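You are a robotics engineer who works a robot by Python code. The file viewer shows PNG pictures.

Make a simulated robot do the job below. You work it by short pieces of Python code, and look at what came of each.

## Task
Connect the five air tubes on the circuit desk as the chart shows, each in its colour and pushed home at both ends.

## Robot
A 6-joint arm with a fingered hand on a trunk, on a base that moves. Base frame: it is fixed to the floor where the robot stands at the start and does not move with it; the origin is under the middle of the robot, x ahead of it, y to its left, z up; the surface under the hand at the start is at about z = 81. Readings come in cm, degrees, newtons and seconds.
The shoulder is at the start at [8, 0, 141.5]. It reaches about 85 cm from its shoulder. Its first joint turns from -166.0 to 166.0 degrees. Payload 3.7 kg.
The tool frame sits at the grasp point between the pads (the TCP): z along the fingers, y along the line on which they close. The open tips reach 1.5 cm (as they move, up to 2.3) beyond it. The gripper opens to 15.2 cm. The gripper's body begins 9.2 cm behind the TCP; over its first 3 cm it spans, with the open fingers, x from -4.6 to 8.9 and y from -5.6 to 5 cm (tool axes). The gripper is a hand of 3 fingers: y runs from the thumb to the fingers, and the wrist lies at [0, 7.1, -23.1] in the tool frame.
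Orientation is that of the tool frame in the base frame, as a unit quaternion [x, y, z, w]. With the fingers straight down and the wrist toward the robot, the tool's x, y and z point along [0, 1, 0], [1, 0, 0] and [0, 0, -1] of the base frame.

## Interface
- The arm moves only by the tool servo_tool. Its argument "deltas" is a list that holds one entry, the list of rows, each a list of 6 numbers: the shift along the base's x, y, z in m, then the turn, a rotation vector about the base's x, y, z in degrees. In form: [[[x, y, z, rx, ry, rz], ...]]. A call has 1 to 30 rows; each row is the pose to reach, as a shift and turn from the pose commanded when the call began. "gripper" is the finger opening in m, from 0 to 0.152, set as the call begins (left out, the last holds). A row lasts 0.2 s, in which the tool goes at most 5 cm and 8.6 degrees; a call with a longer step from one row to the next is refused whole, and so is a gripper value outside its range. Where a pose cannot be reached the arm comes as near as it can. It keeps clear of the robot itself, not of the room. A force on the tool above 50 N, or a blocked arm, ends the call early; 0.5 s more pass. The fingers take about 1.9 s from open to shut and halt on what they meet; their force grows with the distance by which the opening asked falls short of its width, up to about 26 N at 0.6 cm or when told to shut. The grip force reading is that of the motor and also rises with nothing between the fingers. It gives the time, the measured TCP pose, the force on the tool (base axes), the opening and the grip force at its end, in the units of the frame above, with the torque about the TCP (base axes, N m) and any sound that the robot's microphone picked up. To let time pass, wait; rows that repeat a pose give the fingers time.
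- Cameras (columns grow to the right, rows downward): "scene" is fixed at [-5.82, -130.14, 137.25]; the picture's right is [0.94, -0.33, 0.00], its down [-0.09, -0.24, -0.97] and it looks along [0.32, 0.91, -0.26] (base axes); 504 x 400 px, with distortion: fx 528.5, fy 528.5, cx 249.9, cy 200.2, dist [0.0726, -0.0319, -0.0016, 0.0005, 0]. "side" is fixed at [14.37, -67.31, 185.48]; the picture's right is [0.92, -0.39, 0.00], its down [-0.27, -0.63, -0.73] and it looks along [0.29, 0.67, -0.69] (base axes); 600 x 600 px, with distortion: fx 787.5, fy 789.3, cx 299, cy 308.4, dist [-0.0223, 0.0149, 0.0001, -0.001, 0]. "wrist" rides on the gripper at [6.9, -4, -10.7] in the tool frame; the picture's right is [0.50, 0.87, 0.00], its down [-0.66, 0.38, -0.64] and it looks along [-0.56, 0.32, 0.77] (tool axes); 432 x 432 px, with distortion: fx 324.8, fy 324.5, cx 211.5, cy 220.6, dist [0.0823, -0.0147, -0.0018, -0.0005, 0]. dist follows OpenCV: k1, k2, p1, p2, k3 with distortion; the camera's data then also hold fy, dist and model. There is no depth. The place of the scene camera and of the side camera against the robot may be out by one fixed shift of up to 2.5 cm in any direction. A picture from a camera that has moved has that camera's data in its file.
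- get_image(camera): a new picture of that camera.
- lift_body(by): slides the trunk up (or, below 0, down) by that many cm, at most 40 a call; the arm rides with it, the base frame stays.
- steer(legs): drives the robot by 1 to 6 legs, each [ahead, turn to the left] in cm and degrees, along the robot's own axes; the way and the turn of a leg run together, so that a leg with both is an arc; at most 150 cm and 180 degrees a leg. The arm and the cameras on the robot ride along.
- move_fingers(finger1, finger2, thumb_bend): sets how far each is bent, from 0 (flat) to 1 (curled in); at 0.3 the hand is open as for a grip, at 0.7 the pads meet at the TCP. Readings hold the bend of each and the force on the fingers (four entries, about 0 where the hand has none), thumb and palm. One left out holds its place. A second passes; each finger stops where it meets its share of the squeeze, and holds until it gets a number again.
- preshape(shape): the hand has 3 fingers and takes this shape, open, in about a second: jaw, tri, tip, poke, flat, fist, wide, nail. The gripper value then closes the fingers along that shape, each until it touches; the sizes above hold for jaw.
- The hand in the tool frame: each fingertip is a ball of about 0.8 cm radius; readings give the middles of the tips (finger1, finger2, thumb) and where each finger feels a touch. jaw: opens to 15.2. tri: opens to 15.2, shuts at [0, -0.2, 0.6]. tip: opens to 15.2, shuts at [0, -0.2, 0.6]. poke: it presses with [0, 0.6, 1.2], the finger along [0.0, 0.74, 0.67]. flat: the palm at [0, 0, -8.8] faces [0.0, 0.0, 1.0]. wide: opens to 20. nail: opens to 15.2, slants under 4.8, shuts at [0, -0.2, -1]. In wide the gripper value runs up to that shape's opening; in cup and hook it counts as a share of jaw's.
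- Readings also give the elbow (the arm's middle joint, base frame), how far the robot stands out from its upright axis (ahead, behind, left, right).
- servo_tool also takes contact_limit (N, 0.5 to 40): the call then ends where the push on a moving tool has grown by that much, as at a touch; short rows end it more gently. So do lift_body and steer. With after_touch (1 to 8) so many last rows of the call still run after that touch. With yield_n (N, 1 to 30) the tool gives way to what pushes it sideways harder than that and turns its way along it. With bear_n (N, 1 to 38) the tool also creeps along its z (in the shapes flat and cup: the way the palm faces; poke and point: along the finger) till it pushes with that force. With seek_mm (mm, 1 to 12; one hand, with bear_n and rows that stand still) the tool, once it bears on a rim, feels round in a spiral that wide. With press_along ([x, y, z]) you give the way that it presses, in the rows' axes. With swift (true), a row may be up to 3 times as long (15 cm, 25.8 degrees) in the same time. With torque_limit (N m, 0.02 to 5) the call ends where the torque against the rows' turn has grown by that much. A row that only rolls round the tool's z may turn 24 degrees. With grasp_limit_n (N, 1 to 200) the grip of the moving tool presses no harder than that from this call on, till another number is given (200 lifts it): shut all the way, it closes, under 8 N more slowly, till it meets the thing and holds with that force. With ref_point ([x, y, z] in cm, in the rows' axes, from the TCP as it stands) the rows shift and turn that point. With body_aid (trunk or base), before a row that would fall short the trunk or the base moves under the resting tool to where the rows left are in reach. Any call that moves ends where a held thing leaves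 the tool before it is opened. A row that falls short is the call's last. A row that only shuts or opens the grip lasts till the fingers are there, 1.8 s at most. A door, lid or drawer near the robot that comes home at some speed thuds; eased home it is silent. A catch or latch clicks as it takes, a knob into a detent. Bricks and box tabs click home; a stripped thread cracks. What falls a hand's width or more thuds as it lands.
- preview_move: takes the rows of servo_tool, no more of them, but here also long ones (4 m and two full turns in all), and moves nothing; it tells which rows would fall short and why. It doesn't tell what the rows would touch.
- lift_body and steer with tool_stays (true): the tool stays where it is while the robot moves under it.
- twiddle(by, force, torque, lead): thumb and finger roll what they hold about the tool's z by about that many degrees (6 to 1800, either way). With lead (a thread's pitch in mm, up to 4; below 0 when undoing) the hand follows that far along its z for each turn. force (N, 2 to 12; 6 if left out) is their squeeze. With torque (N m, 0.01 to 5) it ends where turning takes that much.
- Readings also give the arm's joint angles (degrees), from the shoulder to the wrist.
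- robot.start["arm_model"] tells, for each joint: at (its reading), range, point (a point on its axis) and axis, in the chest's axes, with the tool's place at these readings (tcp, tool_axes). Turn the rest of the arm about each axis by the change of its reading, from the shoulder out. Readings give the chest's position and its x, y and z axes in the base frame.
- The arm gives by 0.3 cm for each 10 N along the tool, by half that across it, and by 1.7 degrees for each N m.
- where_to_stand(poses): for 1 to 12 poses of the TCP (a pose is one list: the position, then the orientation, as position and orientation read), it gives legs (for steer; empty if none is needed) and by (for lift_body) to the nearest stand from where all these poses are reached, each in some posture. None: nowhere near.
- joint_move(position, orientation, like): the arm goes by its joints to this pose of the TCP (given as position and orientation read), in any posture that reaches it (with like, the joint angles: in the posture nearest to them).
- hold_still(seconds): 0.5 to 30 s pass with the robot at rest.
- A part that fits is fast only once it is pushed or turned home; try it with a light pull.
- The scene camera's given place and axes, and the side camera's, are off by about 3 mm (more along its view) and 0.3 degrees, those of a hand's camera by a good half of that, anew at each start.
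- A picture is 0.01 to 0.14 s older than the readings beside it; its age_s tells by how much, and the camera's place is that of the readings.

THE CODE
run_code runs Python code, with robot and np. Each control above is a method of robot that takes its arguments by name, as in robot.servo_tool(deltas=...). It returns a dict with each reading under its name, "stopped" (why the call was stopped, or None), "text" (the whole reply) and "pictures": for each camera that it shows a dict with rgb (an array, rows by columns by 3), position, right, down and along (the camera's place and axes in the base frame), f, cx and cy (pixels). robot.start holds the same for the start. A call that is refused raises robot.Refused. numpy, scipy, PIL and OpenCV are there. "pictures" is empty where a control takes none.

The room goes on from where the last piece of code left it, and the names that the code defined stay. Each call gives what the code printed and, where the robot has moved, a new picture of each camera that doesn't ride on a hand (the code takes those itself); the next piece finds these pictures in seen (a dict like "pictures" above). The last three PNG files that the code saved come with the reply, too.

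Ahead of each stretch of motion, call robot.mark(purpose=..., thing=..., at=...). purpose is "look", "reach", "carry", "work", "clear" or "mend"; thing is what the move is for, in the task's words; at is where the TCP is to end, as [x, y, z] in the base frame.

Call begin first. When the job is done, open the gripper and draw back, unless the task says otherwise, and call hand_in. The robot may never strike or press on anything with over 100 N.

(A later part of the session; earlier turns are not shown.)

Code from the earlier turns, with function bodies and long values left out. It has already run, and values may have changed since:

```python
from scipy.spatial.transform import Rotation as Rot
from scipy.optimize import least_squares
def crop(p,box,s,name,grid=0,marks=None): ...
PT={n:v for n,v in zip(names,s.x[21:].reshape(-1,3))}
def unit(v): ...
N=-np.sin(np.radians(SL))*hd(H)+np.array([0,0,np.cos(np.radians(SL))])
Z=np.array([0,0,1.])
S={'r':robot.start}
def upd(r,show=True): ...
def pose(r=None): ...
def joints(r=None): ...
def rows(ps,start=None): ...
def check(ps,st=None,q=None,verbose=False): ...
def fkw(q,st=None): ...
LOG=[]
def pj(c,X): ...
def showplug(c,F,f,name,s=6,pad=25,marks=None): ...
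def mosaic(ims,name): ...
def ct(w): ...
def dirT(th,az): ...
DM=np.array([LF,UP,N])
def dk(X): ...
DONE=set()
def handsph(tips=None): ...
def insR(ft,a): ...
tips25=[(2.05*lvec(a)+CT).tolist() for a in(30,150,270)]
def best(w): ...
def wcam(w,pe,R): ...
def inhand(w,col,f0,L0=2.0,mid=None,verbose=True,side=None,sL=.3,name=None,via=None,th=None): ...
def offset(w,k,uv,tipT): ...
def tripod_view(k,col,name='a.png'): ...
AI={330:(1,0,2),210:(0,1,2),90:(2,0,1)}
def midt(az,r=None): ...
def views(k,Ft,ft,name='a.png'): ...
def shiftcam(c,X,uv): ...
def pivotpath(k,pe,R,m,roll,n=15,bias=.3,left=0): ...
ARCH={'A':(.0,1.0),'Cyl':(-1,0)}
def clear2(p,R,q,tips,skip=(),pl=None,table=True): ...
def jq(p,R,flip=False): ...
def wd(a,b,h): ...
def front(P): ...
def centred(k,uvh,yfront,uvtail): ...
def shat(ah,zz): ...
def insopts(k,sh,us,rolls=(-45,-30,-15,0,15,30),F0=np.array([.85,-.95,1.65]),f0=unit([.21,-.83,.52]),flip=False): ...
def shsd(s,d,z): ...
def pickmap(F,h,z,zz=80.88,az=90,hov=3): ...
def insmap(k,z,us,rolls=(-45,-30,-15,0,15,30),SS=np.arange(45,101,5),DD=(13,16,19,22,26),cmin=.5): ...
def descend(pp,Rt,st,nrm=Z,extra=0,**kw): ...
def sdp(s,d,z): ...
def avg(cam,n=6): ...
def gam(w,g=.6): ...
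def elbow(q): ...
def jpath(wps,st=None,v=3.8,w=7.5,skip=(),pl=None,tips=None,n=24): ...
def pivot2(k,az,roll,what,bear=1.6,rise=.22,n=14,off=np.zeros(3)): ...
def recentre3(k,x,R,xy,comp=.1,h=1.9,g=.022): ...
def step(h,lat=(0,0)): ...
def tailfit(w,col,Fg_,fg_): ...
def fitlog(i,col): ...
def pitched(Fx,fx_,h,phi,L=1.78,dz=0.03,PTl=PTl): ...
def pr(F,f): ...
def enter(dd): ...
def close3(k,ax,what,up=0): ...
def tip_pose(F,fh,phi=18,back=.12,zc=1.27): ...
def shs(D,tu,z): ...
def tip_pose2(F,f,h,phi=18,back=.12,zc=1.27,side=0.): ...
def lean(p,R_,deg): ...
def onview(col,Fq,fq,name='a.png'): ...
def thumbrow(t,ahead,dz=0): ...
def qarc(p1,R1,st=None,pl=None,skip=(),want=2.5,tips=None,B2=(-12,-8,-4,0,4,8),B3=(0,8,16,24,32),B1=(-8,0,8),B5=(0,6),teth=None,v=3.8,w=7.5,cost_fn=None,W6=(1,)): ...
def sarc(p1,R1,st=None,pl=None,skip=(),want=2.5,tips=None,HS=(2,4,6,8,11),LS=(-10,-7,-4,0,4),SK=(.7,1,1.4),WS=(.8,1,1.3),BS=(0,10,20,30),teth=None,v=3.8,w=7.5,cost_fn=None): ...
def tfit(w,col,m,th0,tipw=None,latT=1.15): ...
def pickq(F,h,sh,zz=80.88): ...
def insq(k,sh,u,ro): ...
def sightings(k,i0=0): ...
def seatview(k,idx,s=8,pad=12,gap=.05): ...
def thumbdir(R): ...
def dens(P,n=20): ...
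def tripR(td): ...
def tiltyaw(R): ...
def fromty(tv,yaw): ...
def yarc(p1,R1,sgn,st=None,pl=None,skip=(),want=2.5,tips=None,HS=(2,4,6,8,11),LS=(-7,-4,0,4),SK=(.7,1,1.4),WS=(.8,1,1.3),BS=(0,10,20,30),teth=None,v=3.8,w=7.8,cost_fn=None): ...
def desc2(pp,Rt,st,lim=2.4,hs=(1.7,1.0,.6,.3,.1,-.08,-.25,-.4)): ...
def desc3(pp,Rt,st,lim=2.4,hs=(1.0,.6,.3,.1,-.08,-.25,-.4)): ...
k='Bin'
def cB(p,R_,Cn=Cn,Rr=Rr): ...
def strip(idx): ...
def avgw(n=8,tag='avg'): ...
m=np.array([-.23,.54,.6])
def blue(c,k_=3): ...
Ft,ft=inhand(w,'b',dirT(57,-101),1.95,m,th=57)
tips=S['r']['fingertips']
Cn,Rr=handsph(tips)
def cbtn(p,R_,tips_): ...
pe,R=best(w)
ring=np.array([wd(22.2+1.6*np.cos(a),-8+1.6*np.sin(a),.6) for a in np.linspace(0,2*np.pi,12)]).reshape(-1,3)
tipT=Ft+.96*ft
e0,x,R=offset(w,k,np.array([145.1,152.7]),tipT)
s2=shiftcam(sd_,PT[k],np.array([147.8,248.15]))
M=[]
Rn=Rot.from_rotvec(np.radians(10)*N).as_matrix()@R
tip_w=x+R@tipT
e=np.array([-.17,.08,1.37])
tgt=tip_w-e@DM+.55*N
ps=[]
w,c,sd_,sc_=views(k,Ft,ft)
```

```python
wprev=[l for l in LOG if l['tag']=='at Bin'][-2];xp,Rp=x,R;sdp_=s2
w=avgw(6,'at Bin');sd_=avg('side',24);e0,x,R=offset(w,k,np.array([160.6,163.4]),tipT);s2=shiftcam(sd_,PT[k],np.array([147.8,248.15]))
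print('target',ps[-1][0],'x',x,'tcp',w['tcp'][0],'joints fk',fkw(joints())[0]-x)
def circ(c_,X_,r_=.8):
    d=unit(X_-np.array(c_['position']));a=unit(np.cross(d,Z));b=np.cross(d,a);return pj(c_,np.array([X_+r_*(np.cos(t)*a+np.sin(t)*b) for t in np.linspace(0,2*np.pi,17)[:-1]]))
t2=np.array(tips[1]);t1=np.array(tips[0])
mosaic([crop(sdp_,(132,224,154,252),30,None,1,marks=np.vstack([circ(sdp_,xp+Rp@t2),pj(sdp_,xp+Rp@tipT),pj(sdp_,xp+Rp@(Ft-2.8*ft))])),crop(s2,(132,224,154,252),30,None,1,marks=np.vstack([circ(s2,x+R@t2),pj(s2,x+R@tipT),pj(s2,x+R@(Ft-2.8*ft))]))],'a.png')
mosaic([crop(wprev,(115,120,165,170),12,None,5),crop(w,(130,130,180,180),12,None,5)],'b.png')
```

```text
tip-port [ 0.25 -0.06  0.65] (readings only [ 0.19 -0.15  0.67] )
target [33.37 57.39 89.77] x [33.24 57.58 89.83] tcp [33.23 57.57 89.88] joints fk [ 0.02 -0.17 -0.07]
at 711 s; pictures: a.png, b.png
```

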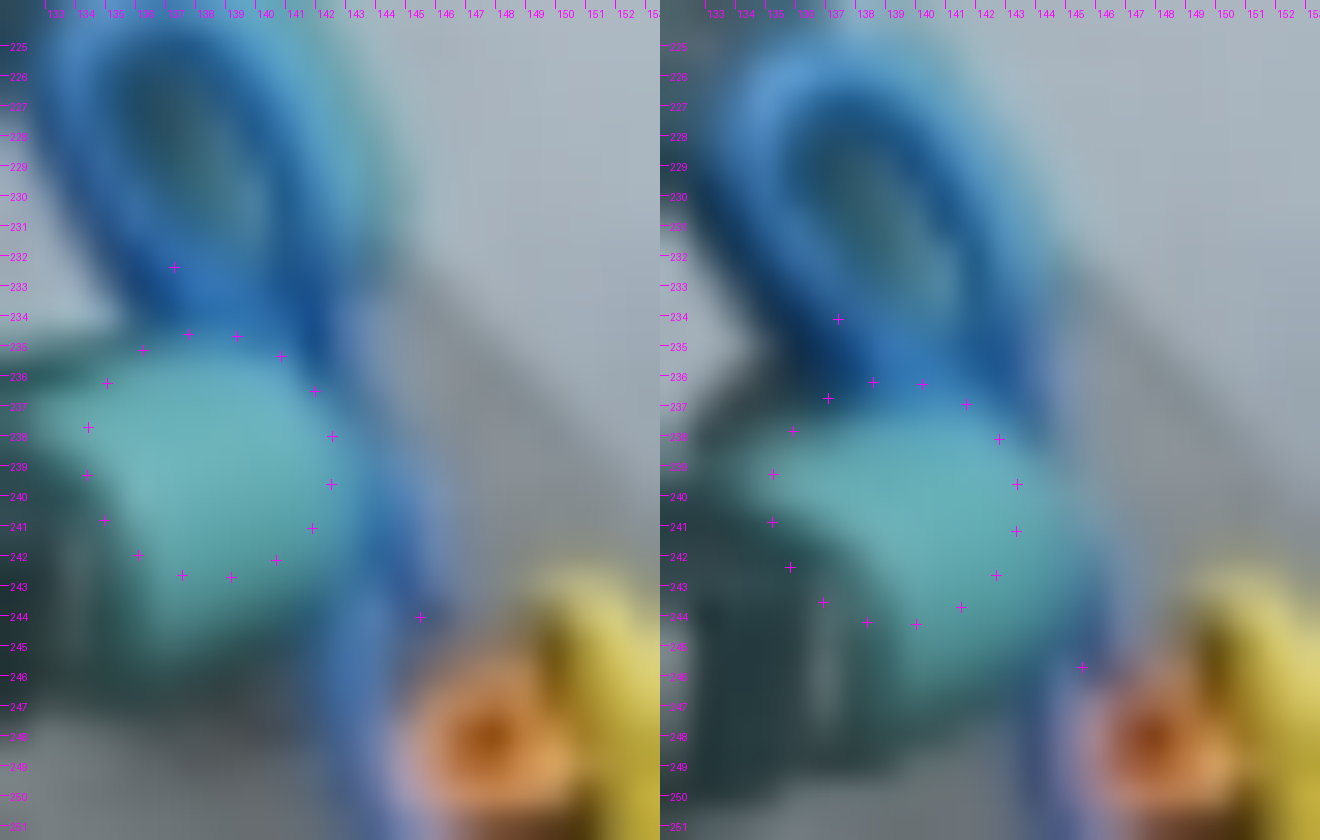

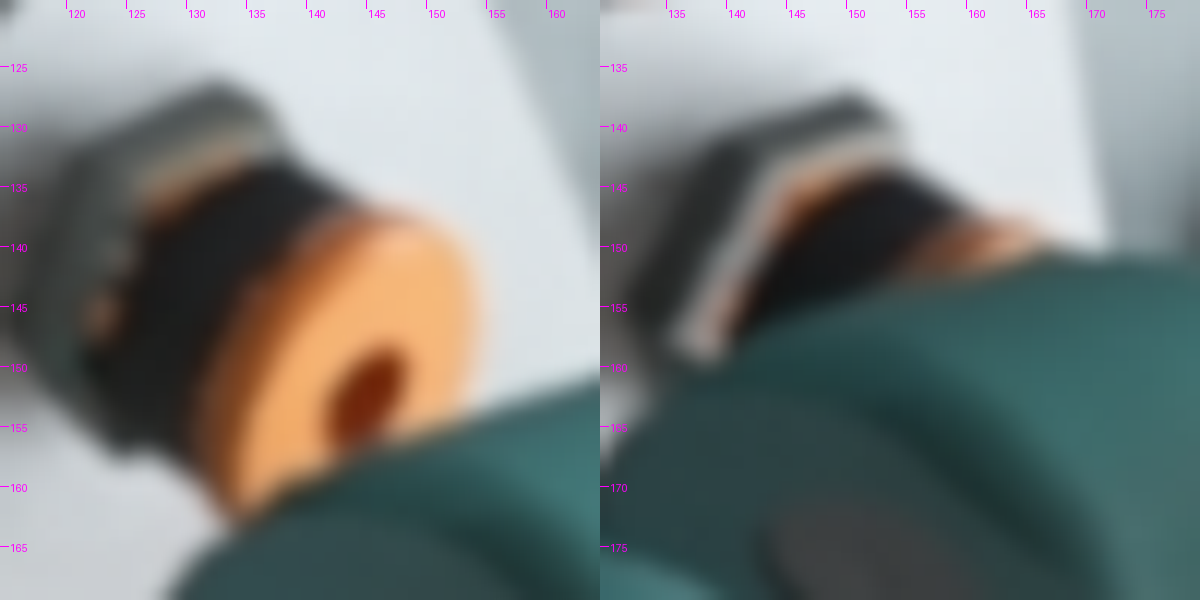

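```python
what='blue plug into BLACK BUTTON IN'
robot.mark(purpose='work',thing=what,at=(pose()[0]-1.0*N).tolist())
f=enter([-.07,.01,-.8])
w,c,sd_,sc_=views(k,Ft,ft);showplug(gam(ct(w),.6),Ft,ft,'b.png',6,45)
```

```text
{'stopped': None, 'time': 712.9, 'position': [33.54, 57.49, 89.17], 'wrist_force': [-1.0, 0.1, 3.4], 'moment': [-0.02, -0.03, 0.0], 'finger_gap': 0.63, 'grasp_force': 6.4, 'bend': [0.7, 0.67, 0.66], 'finger forces': [6.1, 6.1, 0.0, 0.1, 0.1, 0.0], 'fingertips': [[0.66, 0.38, 0.46], [-1.24, 0.68, 0.54], [0.01, -1.56, 0.61]], 'joint angles': [20.2, 4.8, 0.0, 88.1, -35.5, -76.5, 102.9]}
  > mean force: [-0.75, -0.22, 2.63]
  > touch: [[0.34, 0.42, 0.63], [-0.73, 0.55, 0.67], -]
  > joints allow a turn about the tool's z of: [50.0, -80.0]
force [-0.05  0.17  2.74]
tip-port (a,b,h) [ 0.14 -0.03 -0.03] dir [ 0.01  0.   -1.  ]
[[169.8, 168.2], [186.1, 179.2], [171.0, 169.9]]
[[147.5, 248.3], [145.4, 245.5], [147.8, 248.5]]
[[185.4, 199.7], [184.6, 197.5], [185.6, 199.7]]
at 713 s; pictures: scene, side, a.png, b.png
```

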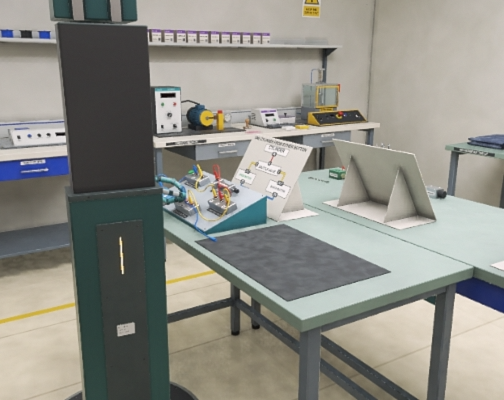

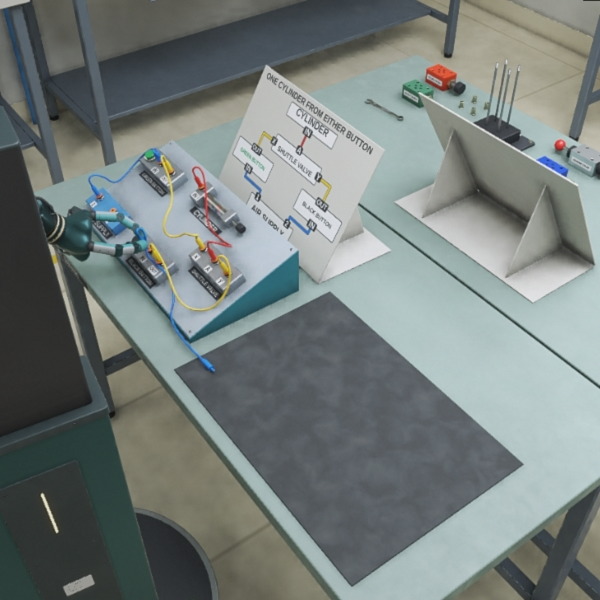

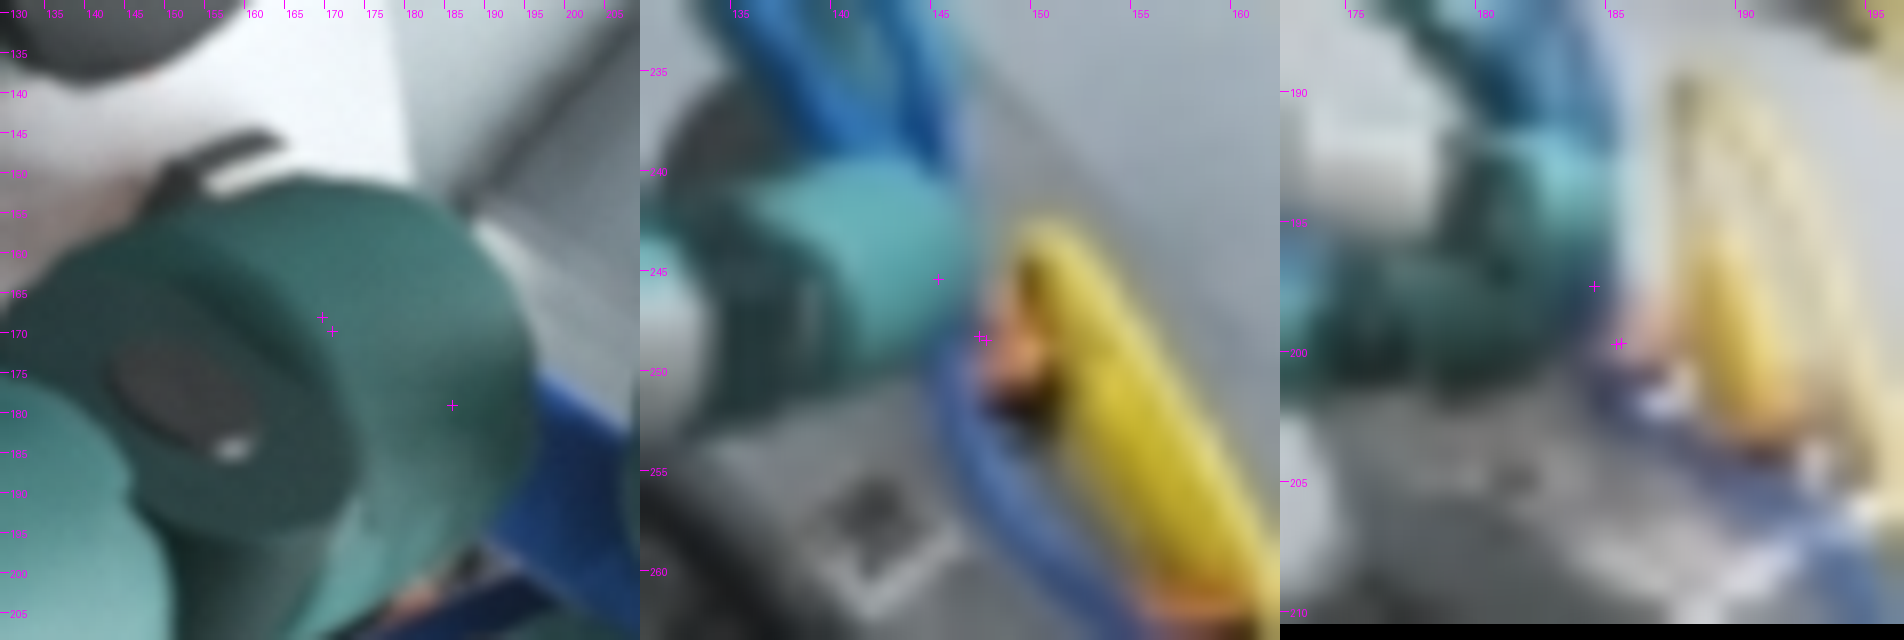

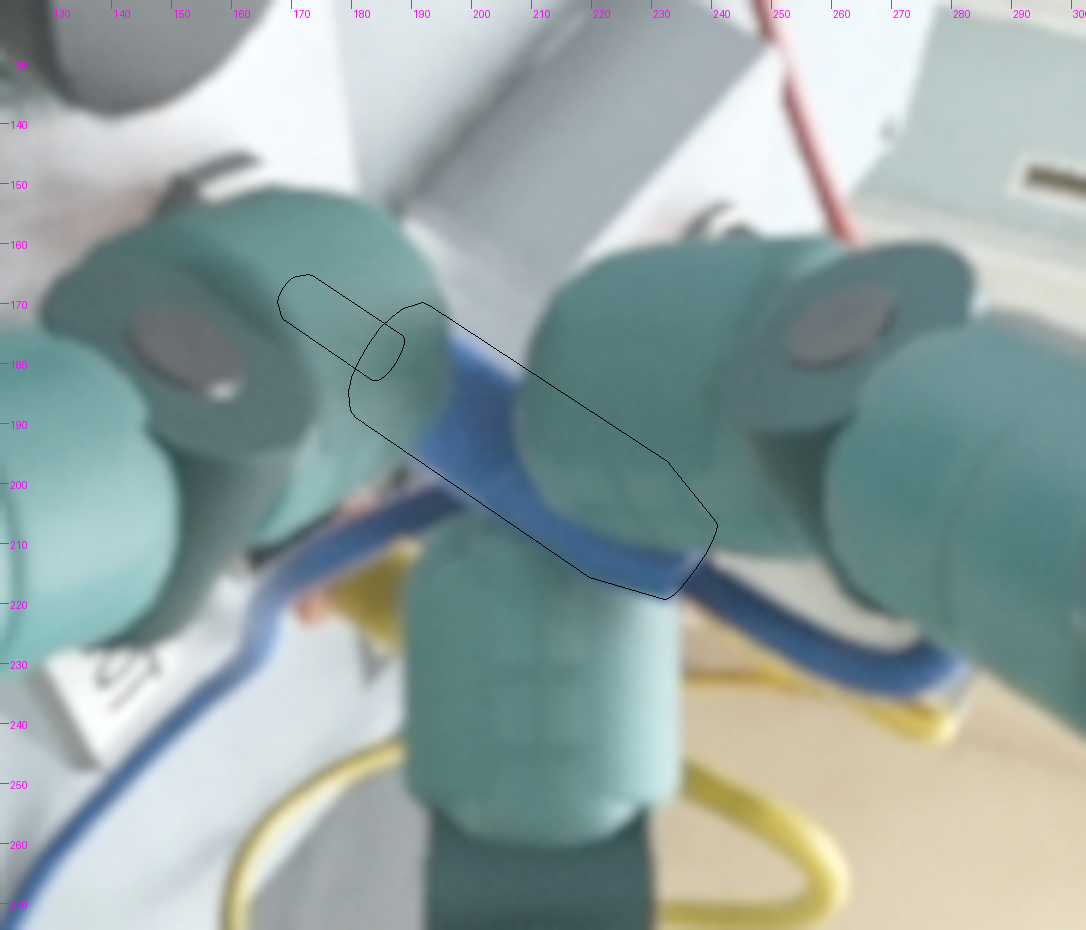

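```python
def reg(a,b,box,mask=None):
    "shift of picture b against a inside the box, sub-pixel"
    x0,y0,x1,y1=box;A=a['rgb'].astype(np.float32);B=b['rgb'].astype(np.float32);yy,xx=np.mgrid[y0:y1,x0:x1].astype(np.float32);Aa=A[y0:y1,x0:x1]
    def res_(v):
        Bb=np.dstack([map_coordinates(B[...,i],[yy+v[1],xx+v[0]],order=3) for i in range(3)]);g=(Aa*Bb).sum()/(Bb*Bb).sum();d=Aa-g*Bb
        return (d[mask] if mask is not None else d).ravel()
    o=min((least_squares(res_,s,diff_step=None,x_scale=1.) for s in ([0.01,0.01],[2,1.5],[4,3])),key=lambda o:o.cost);return o.x.round(2),round(float(np.sqrt(np.mean(o.fun**2))),1)
from scipy.ndimage import map_coordinates
wa=avgw(6,'at Bin');f=step(-.22,(-.03,0));wb=avgw(6,'at Bin')
print('valve edge',reg(wa,wb,(150,136,186,148)),'button',reg(wa,wb,(125,122,170,141)),'tail',reg(wa,wb,(222,213,250,228)),'bend',reg(wa,wb,(250,222,282,240)))
mosaic([crop(gam(l,.6),(140,130,260,240),7,None,10) for l in (wa,wb)],'a.png')
```

```text
{'stopped': None, 'time': 713.9, 'position': [33.62, 57.63, 89.22], 'wrist_force': [-1.3, 0.0, 3.5], 'moment': [0.0, -0.02, -0.01], 'finger_gap': 0.63, 'grasp_force': 5.7, 'bend': [0.7, 0.67, 0.66], 'finger forces': [6.0, 6.4, 0.0, 0.0, 0.0, 0.1], 'fingertips': [[0.66, 0.38, 0.46], [-1.19, 0.66, 0.69], [0.01, -1.56, 0.61]], 'joint angles': [20.3, 5.1, 0.0, 87.6, -35.6, -76.3, 103.0]}
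  > mean force: [-1.79, -0.41, 3.13]
  > touch: [[0.34, 0.55, 0.57], [-0.67, 0.6, 0.63], -]
  > joints allow a turn about the tool's z of: [50.0, -80.0]
force [ 0.   -0.66  3.57]
valve edge (array([1.78, 2.81]), 9.4) button (array([1.37, 3.63]), 6.1) tail (array([ 0.35, -0.59]), 10.3) bend (array([ 0.32, -1.07]), 15.2)
at 714 s; pictures: scene, side, a.png
```

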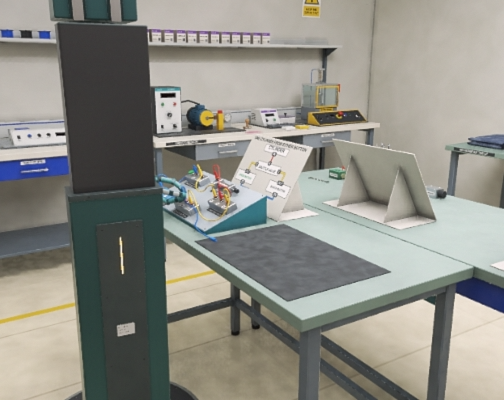

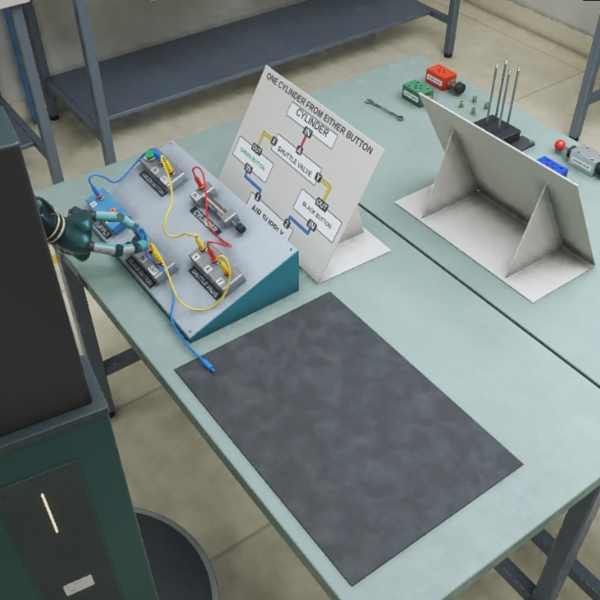

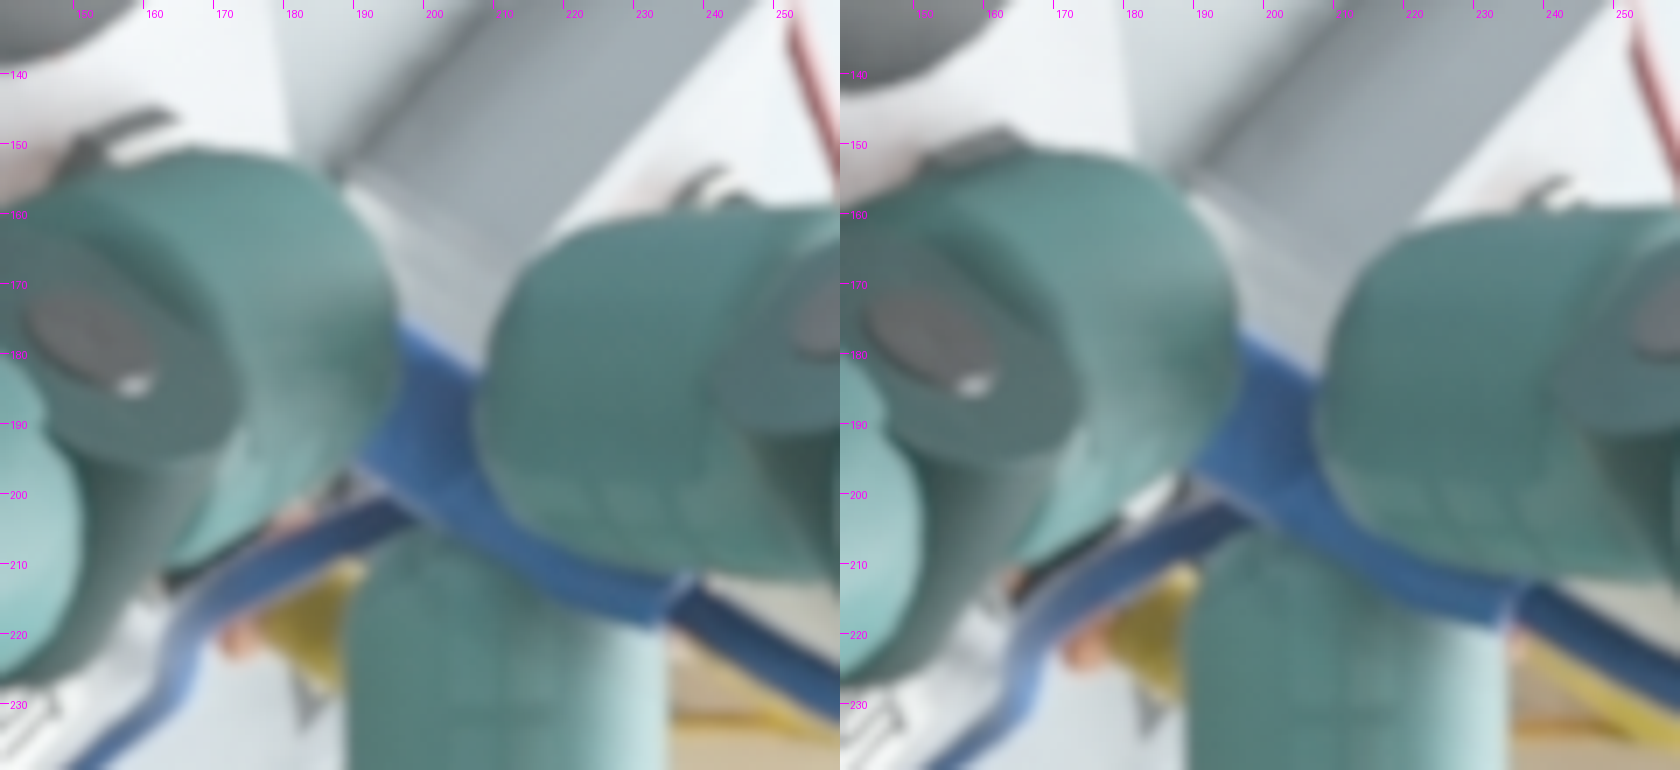

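```python
import inspect
print(k,what,DONE,ARCH)
print(pose(),joints())
```

```text
Bin blue plug into BLACK BUTTON IN {'Cyl', 'Gin', 'A', 'Y', 'S1', 'Bout', 'Gout', 'X'} {'A': (0.0, 1.0), 'Cyl': (-1, 0), 'X': (0.6, -0.4), 'Gout': (-0.7, -0.5), 'S1': (0.3, 0.9), 'Gin': (0.3, 0), 'Y': (-0.8, 0.4), 'Bout': (-0.9, -0.3)}
(array([33.62, 57.63, 89.22]), array([[ 0.3 ,  0.16,  0.94],
       [ 0.88, -0.42, -0.21],
       [ 0.36,  0.89, -0.27]])) [ 20.3   5.1  87.6 -35.6 -76.3 103. ]
at 714 s; pictures: none, as the robot has not moved
```

```python
w0=avgw(6,'before')
robot.mark(purpose='work',thing=what,at=(pose()[0]-.2*N).tolist())
f=step(-.2)
w1=avgw(6,'after')
print(S['r']['fingertips'],{kk:S['r'][kk] for kk in S['r'] if 'finger' in kk and kk!='fingertips'})
from PIL import Image
Image.fromarray(np.hstack([gam(w0,.7)['rgb'] if isinstance(gam(w0,.7),dict) else gam(w0,.7),gam(w1,.7)['rgb'] if isinstance(gam(w1,.7),dict) else gam(w1,.7)])).resize((1728,864),Image.BICUBIC).save('a.png')
```

```text
{'stopped': None, 'time': 715.0, 'position': [33.56, 57.48, 88.92], 'wrist_force': [-3.0, -0.3, 6.0], 'moment': [-0.04, -0.04, -0.02], 'finger_gap': 0.63, 'grasp_force': 6.3, 'bend': [0.71, 0.67, 0.66], 'finger forces': [5.8, 6.1, 0.1, 0.0, 0.1, 0.0], 'fingertips': [[0.66, 0.38, 0.46], [-1.19, 0.66, 0.69], [0.01, -1.56, 0.61]], 'joint angles': [20.3, 5.1, 0.0, 87.0, -35.8, -75.8, 103.3]}
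  > mean force: [-2.78, -0.42, 5.54]
  > touch: [[0.28, 0.55, 0.57], [-0.69, 0.55, 0.74], -]
  > joints allow a turn about the tool's z of: [50.0, -90.0]
force [ 0.22 -0.74  6.16]
[[0.66, 0.38, 0.46], [-1.19, 0.66, 0.69], [0.01, -1.56, 0.61]] {'finger_gap': 0.63, 'finger forces': [5.8, 6.1, 0.1, 0.0, 0.1, 0.0]}
at 715 s; pictures: scene, side, a.png
```

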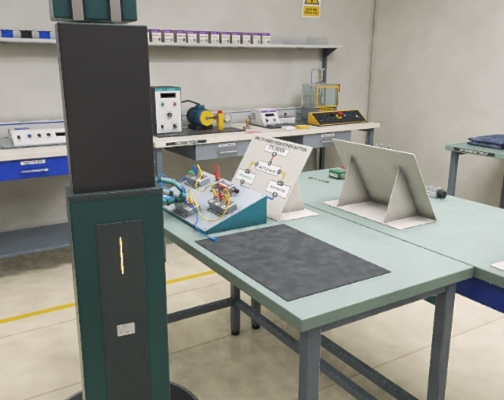

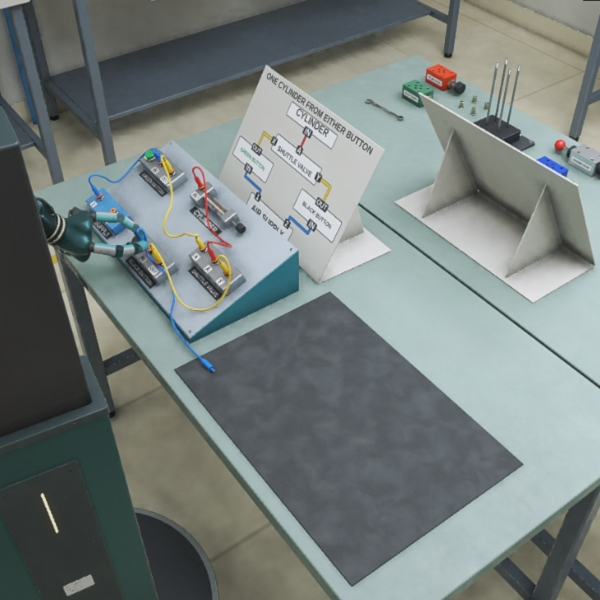

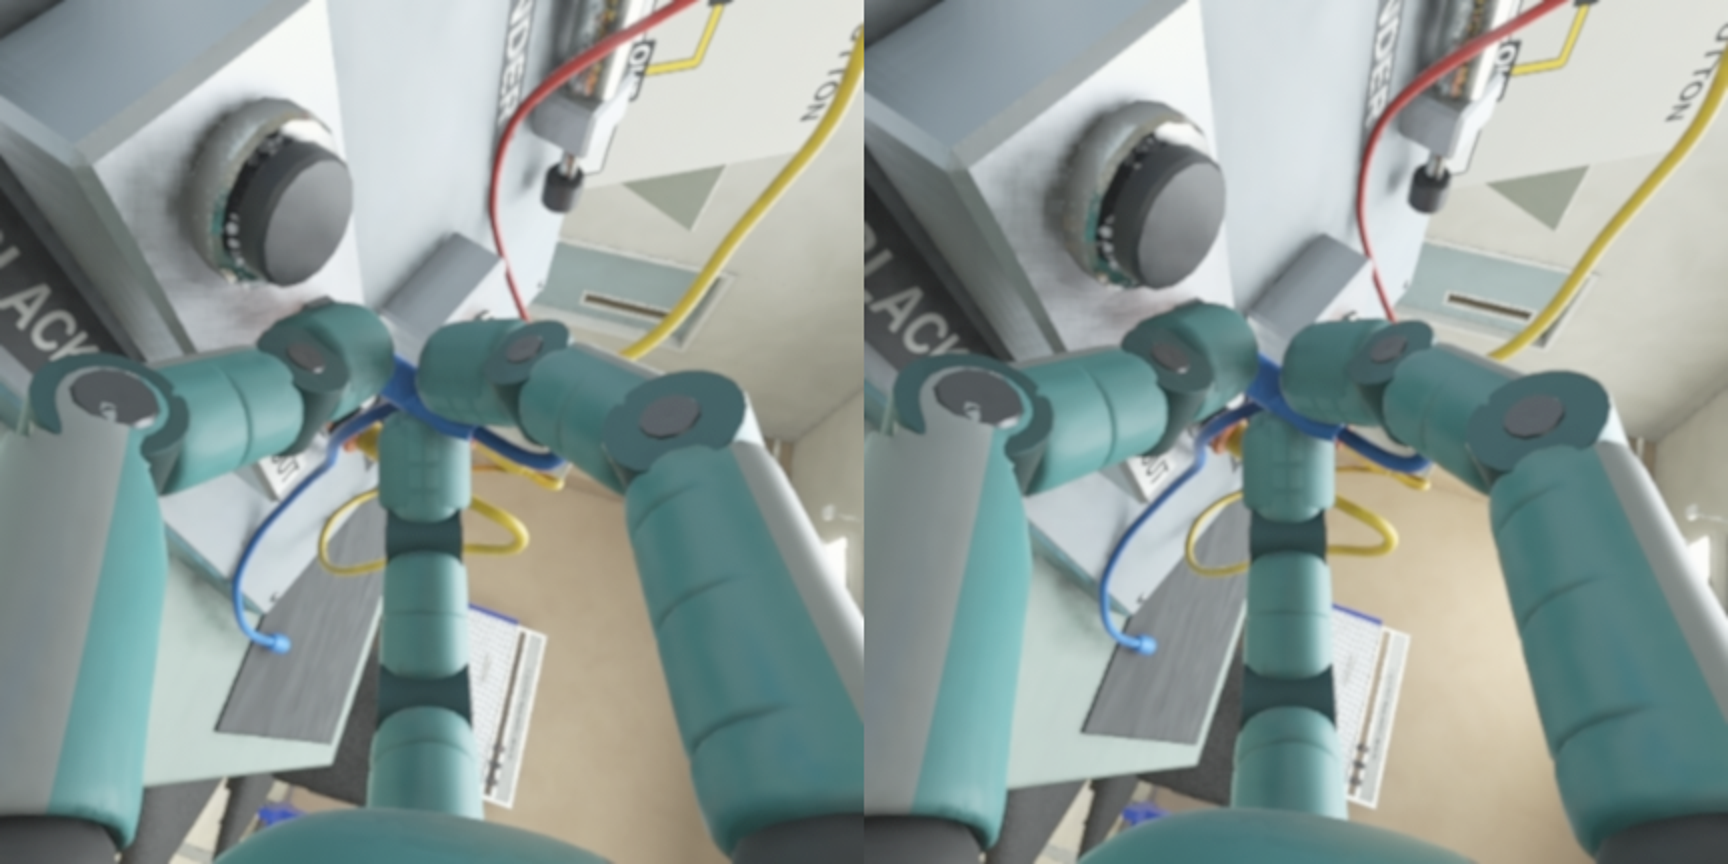

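```python
print('valve',reg(w0,w1,(90,45,180,140)))
print('tail',reg(w0,w1,(220,208,245,226)))
print('sleeve',reg(w0,w1,(195,178,215,205)))
print('finger',reg(w0,w1,(130,150,195,200)))
mosaic_=[gam(w0,.6),gam(w1,.6)]
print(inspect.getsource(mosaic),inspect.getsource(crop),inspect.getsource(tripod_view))
from PIL import Image
def cr(w,box,z):
    g=gam(w,.6);g=g['rgb'] if isinstance(g,dict) else g
    return np.array(Image.fromarray(g).crop(box).resize(((box[2]-box[0])*z,(box[3]-box[1])*z),Image.BICUBIC))
Image.fromarray(np.hstack([cr(w0,(135,140,295,250),6),cr(w1,(135,140,295,250),6)])).save('a.png')
print([ (i,l.get('tag')) for i,l in enumerate(LOG)][-10:])
```

```text
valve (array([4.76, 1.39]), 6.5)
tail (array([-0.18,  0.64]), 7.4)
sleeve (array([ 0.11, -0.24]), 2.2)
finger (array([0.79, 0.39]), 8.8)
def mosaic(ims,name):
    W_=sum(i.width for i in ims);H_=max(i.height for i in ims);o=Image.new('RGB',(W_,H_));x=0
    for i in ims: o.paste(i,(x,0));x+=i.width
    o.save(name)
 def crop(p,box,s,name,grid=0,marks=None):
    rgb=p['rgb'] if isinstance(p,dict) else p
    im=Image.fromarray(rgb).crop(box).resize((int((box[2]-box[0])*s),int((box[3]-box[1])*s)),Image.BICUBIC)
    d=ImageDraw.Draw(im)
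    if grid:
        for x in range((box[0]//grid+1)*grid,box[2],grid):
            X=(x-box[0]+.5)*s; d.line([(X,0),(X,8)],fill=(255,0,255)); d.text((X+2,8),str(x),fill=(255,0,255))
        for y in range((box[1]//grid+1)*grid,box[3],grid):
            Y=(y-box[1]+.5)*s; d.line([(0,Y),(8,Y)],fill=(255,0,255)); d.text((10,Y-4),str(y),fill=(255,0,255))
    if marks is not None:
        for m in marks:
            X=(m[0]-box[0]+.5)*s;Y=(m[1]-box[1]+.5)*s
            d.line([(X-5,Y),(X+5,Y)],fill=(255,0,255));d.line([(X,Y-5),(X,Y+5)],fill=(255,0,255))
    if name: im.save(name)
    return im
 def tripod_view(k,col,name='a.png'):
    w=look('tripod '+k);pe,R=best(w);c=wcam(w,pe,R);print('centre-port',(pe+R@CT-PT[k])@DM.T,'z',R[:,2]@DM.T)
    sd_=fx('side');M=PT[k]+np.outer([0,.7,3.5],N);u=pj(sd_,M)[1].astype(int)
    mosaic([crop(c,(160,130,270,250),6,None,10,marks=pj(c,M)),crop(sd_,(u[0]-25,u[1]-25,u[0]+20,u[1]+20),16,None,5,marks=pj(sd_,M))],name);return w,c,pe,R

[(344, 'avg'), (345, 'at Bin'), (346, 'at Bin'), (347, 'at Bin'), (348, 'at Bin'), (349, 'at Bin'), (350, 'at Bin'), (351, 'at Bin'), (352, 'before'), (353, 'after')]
at 715 s; pictures: a.png
```

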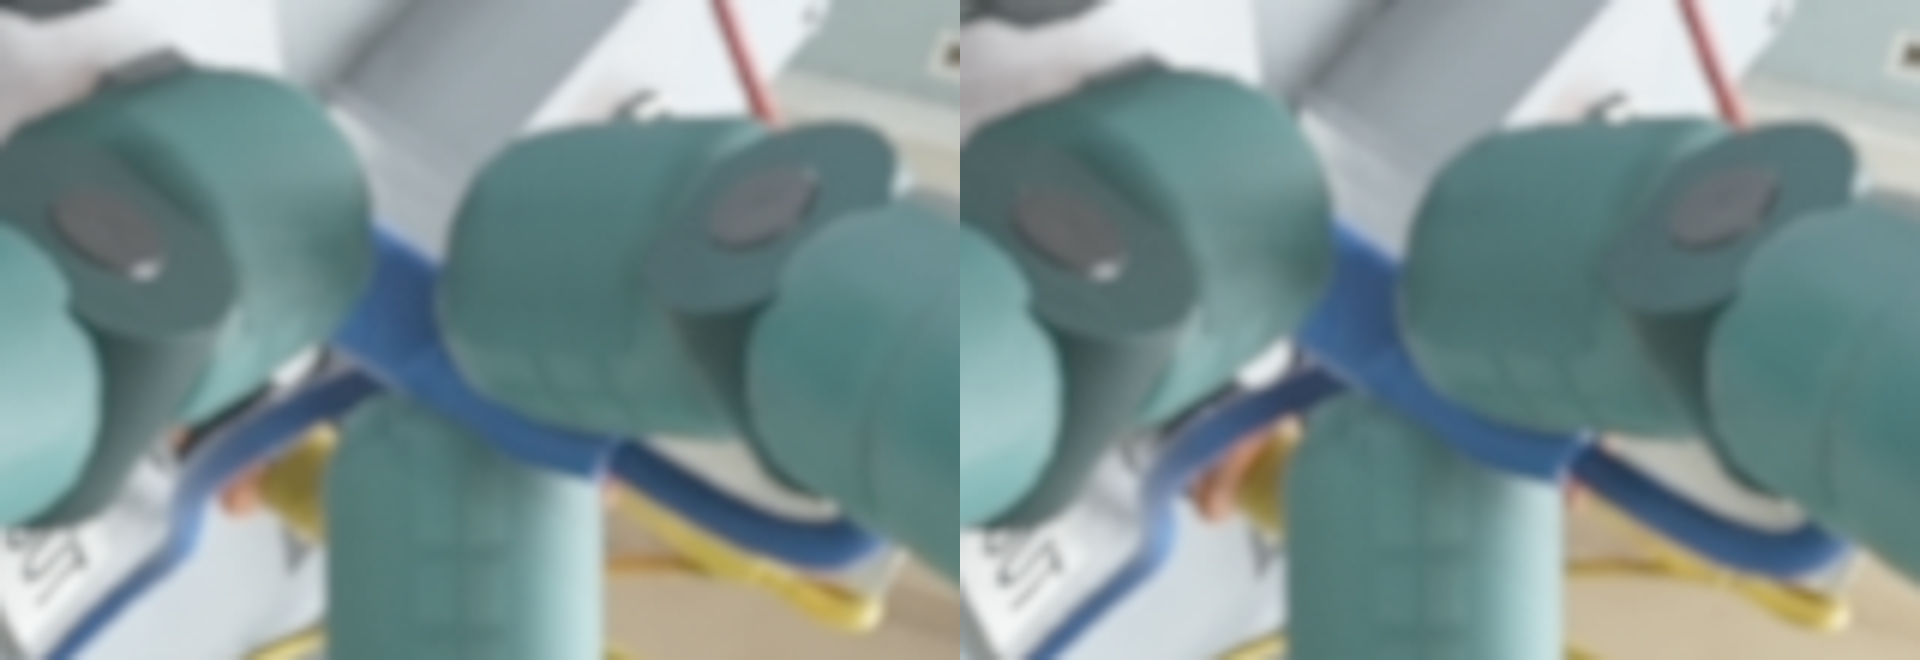

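```python
for nm,b in dict(button=(110,55,180,140),IN=(128,228,150,250),chart=(310,15,370,120),far=(235,300,275,400),bout=(165,212,188,228),edge=(75,330,150,390),black=(0,130,40,190)).items():
    print(nm,reg(w0,w1,b))
for w_ in (w0,w1):
    pe,R=best(w_);c=wcam(w_,pe,R)
    print(pe,(pe+R@(Ft+.96*ft)-PT[k])@DM.T,pj(c,[PT[k],PT['Bout'],wd(22.2,-8,dk(PT[k])[0,2]+1)]).round(1).tolist())
print(Ft,ft)
```

```text
button (array([4.68, 1.33]), 6.9)
IN (array([2.68, 0.84]), 10.1)
chart (array([1.07, 0.24]), 10.3)
far (array([-0.01,  0.12]), 13.4)
bout (array([ 1.41, -0.09]), 17.9)
edge (array([1.27, 0.55]), 3.6)
black (array([3.88, 1.24]), 11.9)
[33.62 57.66 89.11] [ 0.24  0.06 -0.16] [[172.2, 173.9], [180.1, 217.4], [180.4, 119.6]]
[33.53 57.49 88.93] [ 0.1  -0.11 -0.29] [[176.4, 171.1], [183.6, 215.3], [186.2, 115.1]]
[-0.5  -1.05  1.69] [-0.17 -0.82  0.54]
at 715 s; pictures: none, as the robot has not moved
```

```python
def pivplan(k,az,roll,rise=.15,n=14):
    w=LOG[-1];m=(np.array(S['r']['fingertips'])[AI[az][1]]+np.array(S['r']['fingertips'])[AI[az][2]])/2*.5+midt(az)*.5;pe,R=best(w)
    v=np.cross(R[:,2],-N);th=np.arccos(R[:,2]@-N);c0=pe+R@m;wts=np.ones(n);wts[0]=wts[-1]=.35;wts[1]=wts[-2]=.7;ps=[(pe+rise*N,R)]
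    for t in np.cumsum(wts)/wts.sum():
        Rr=Rot.from_rotvec(np.radians(roll)*t*N).as_matrix()@Rot.from_rotvec(unit(v)*th*t).as_matrix()@R;ps.append((c0+rise*N-Rr@m,Rr))
    return ps,m,np.degrees(th)
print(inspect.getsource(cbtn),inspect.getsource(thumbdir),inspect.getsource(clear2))
for roll in (-20,-35,-45):
    ps,m_,th=pivplan(k,90,roll)
    wv,Q=check(ps)
    print(roll,m_,th,thumbdir(ps[-1][1]),sorted(clear2(p,Rr,q,S['r']['fingertips'],[k]) for (p,Rr),q in zip(ps,Q[1:]))[:2],Q[-1], clear2(ps[-1][0],ps[-1][1],Q[-1],tips25,[k]))
```

```text
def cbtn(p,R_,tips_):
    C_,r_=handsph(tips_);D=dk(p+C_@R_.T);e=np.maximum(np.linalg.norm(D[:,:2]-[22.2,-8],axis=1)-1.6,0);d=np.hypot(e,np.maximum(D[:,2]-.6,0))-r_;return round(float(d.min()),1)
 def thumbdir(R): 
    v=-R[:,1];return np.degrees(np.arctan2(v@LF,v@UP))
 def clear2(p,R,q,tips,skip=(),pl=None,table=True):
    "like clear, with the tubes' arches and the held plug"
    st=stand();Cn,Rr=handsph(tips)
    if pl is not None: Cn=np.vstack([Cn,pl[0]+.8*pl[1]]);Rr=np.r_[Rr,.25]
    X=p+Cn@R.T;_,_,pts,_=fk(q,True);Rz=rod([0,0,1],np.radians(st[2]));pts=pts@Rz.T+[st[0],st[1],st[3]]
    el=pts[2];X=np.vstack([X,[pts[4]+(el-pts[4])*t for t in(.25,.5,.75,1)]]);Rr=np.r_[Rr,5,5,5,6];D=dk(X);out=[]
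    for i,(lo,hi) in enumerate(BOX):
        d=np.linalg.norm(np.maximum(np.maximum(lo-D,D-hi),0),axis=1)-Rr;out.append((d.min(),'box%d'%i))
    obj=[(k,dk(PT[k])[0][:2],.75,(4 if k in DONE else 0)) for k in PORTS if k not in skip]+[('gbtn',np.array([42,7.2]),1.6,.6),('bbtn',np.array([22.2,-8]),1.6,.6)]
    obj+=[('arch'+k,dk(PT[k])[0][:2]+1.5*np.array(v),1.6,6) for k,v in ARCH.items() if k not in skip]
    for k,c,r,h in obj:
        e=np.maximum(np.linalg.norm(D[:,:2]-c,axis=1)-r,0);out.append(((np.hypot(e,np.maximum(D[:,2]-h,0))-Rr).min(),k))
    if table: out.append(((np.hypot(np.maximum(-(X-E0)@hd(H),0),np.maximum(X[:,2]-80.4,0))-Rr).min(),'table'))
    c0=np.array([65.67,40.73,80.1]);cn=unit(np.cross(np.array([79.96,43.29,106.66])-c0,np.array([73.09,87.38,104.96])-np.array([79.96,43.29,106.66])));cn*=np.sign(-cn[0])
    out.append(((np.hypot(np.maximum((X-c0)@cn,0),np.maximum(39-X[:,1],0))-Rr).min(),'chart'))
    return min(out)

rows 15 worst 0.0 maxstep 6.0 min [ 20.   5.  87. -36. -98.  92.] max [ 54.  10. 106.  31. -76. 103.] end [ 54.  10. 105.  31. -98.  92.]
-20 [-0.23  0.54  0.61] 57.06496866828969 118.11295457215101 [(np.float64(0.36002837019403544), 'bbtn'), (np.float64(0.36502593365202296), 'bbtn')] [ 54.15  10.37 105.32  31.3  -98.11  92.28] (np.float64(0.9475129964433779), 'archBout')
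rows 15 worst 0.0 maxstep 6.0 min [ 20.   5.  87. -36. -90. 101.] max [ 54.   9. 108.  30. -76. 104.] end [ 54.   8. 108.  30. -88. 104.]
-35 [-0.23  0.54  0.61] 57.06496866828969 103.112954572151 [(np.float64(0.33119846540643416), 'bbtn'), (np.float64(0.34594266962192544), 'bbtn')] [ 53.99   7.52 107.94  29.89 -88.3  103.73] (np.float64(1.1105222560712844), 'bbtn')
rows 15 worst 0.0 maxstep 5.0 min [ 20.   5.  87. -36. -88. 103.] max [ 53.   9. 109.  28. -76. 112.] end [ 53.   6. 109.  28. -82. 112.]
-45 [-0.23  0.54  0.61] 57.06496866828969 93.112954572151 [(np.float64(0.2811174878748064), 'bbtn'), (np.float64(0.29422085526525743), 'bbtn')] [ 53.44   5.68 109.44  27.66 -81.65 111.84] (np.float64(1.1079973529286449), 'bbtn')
at 715 s; pictures: none, as the robot has not moved
```

```python
w,c,pe,R=pivot2(k,90,-35,what,bear=2.0,rise=.15)
crop(gam(w,.7),(175,145,255,245),8,'b.png',5)
```

```text
pinch-port [ 0.04 -0.18  2.6 ] [-0.23  0.54  0.61]
rows 15 worst 0.0 maxstep 6.0 min [ 20.   5.  87. -36. -90. 101.] max [ 54.   9. 108.  30. -76. 104.] end [ 54.   8. 108.  30. -88. 104.]
[(np.float64(0.33119846540643416), 'bbtn'), (np.float64(0.34594266962192544), 'bbtn')]
{'stopped': None, 'time': 718.5, 'position': [33.92, 57.55, 89.45], 'wrist_force': [-2.3, -1.5, 0.7], 'moment': [-0.02, 0.01, 0.01], 'finger_gap': 1.15, 'grasp_force': 6.8, 'bend': [0.66, 0.7, 0.66], 'finger forces': [5.7, 8.2, 0.0, 0.0, 0.0, 0.0], 'fingertips': [[1.22, 0.73, 0.73], [-0.91, 0.49, 0.36], [0.01, -1.56, 0.61]], 'joint angles': [54.4, 7.6, 0.0, 106.7, 30.4, -87.7, 102.6]}
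  > touch: [[0.64, 0.77, 0.75], [-0.41, 0.79, 0.88], -]
  > joints allow a turn about the tool's z of: [60.0, -40.0]
force [-0.94 -2.18  1.54]
centre-port [ 0.64 -0.08  2.23] z [ 0. -0. -1.]
port axis in tool [-0.07  0.65  2.85]
at 719 s; pictures: scene, side, a.png, b.png
```

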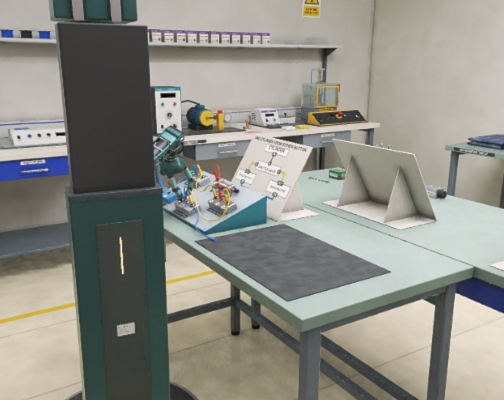

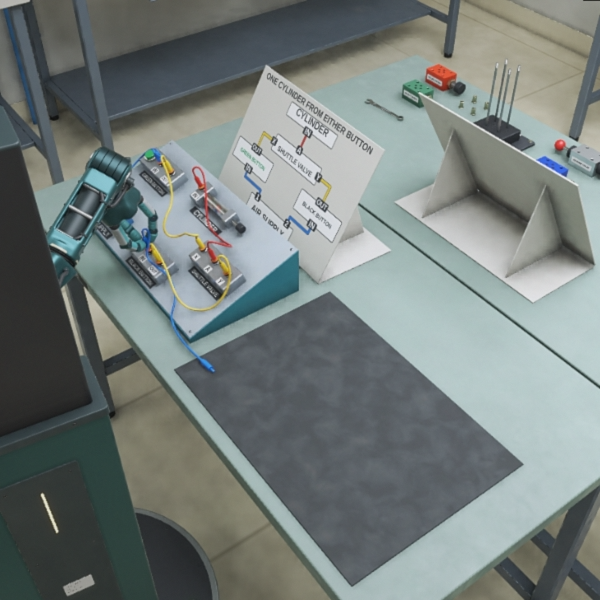

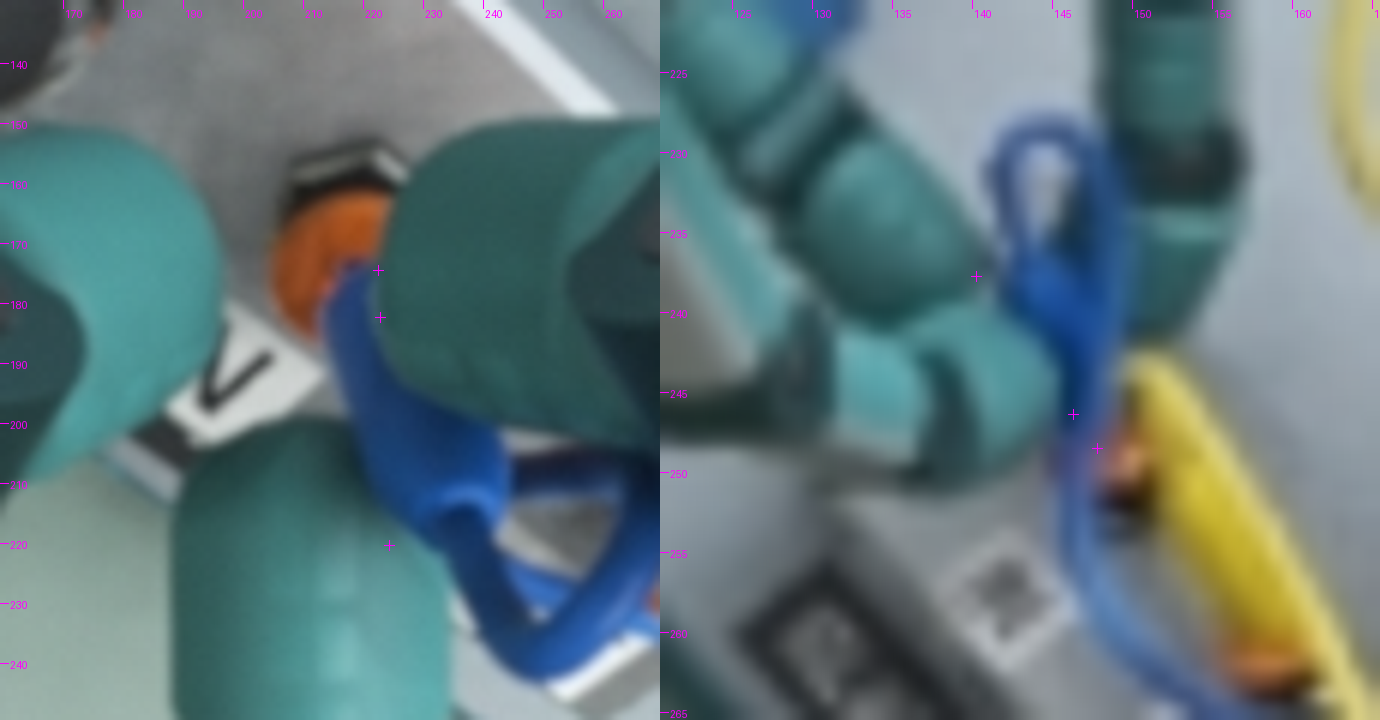

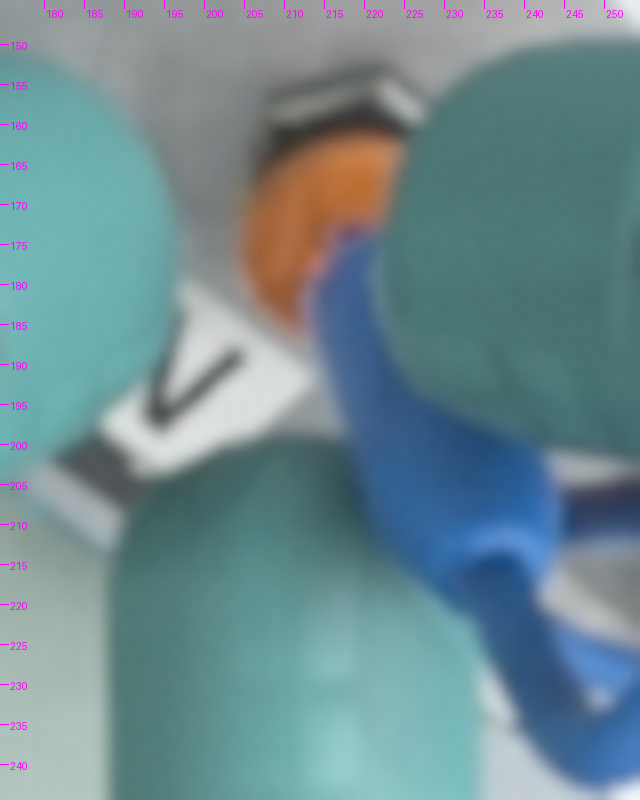

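```python
uvh=np.array([219.1,174.])
e_,x,R=offset(w,k,uvh,np.zeros(3)); a=R.T@(PT[k]-x);print(a)
w,c,pe,R=recentre3(k,x,R,(a[0],a[1]),comp=.1,h=2.0)
```

```text
tip-port [0.51 0.02 2.87] (readings only [ 0.64 -0.08  2.85] )
[-0.13  0.5   2.87]
{'stopped': None, 'time': 720.2, 'position': [34.32, 57.15, 89.15], 'wrist_force': [-0.8, -0.4, 0.0], 'moment': [0.02, 0.0, -0.02], 'finger_gap': 2.13, 'grasp_force': 0.1, 'bend': [0.64, 0.64, 0.65], 'finger forces': [0.0, 0.0, 0.0, 0.0, 0.1, 0.0], 'fingertips': [[1.67, 0.98, 0.57], [-1.67, 0.94, 0.6], [-0.07, -1.91, 0.64]], 'joint angles': [55.1, 7.3, 0.0, 106.6, 30.6, -87.7, 101.7]}
  > joints allow a turn about the tool's z of: [60.0, -40.0]
centre-port [0.25 0.02 1.91] z [ 0.  0. -1.]
at 720 s; pictures: scene, side, a.png, b.png
```

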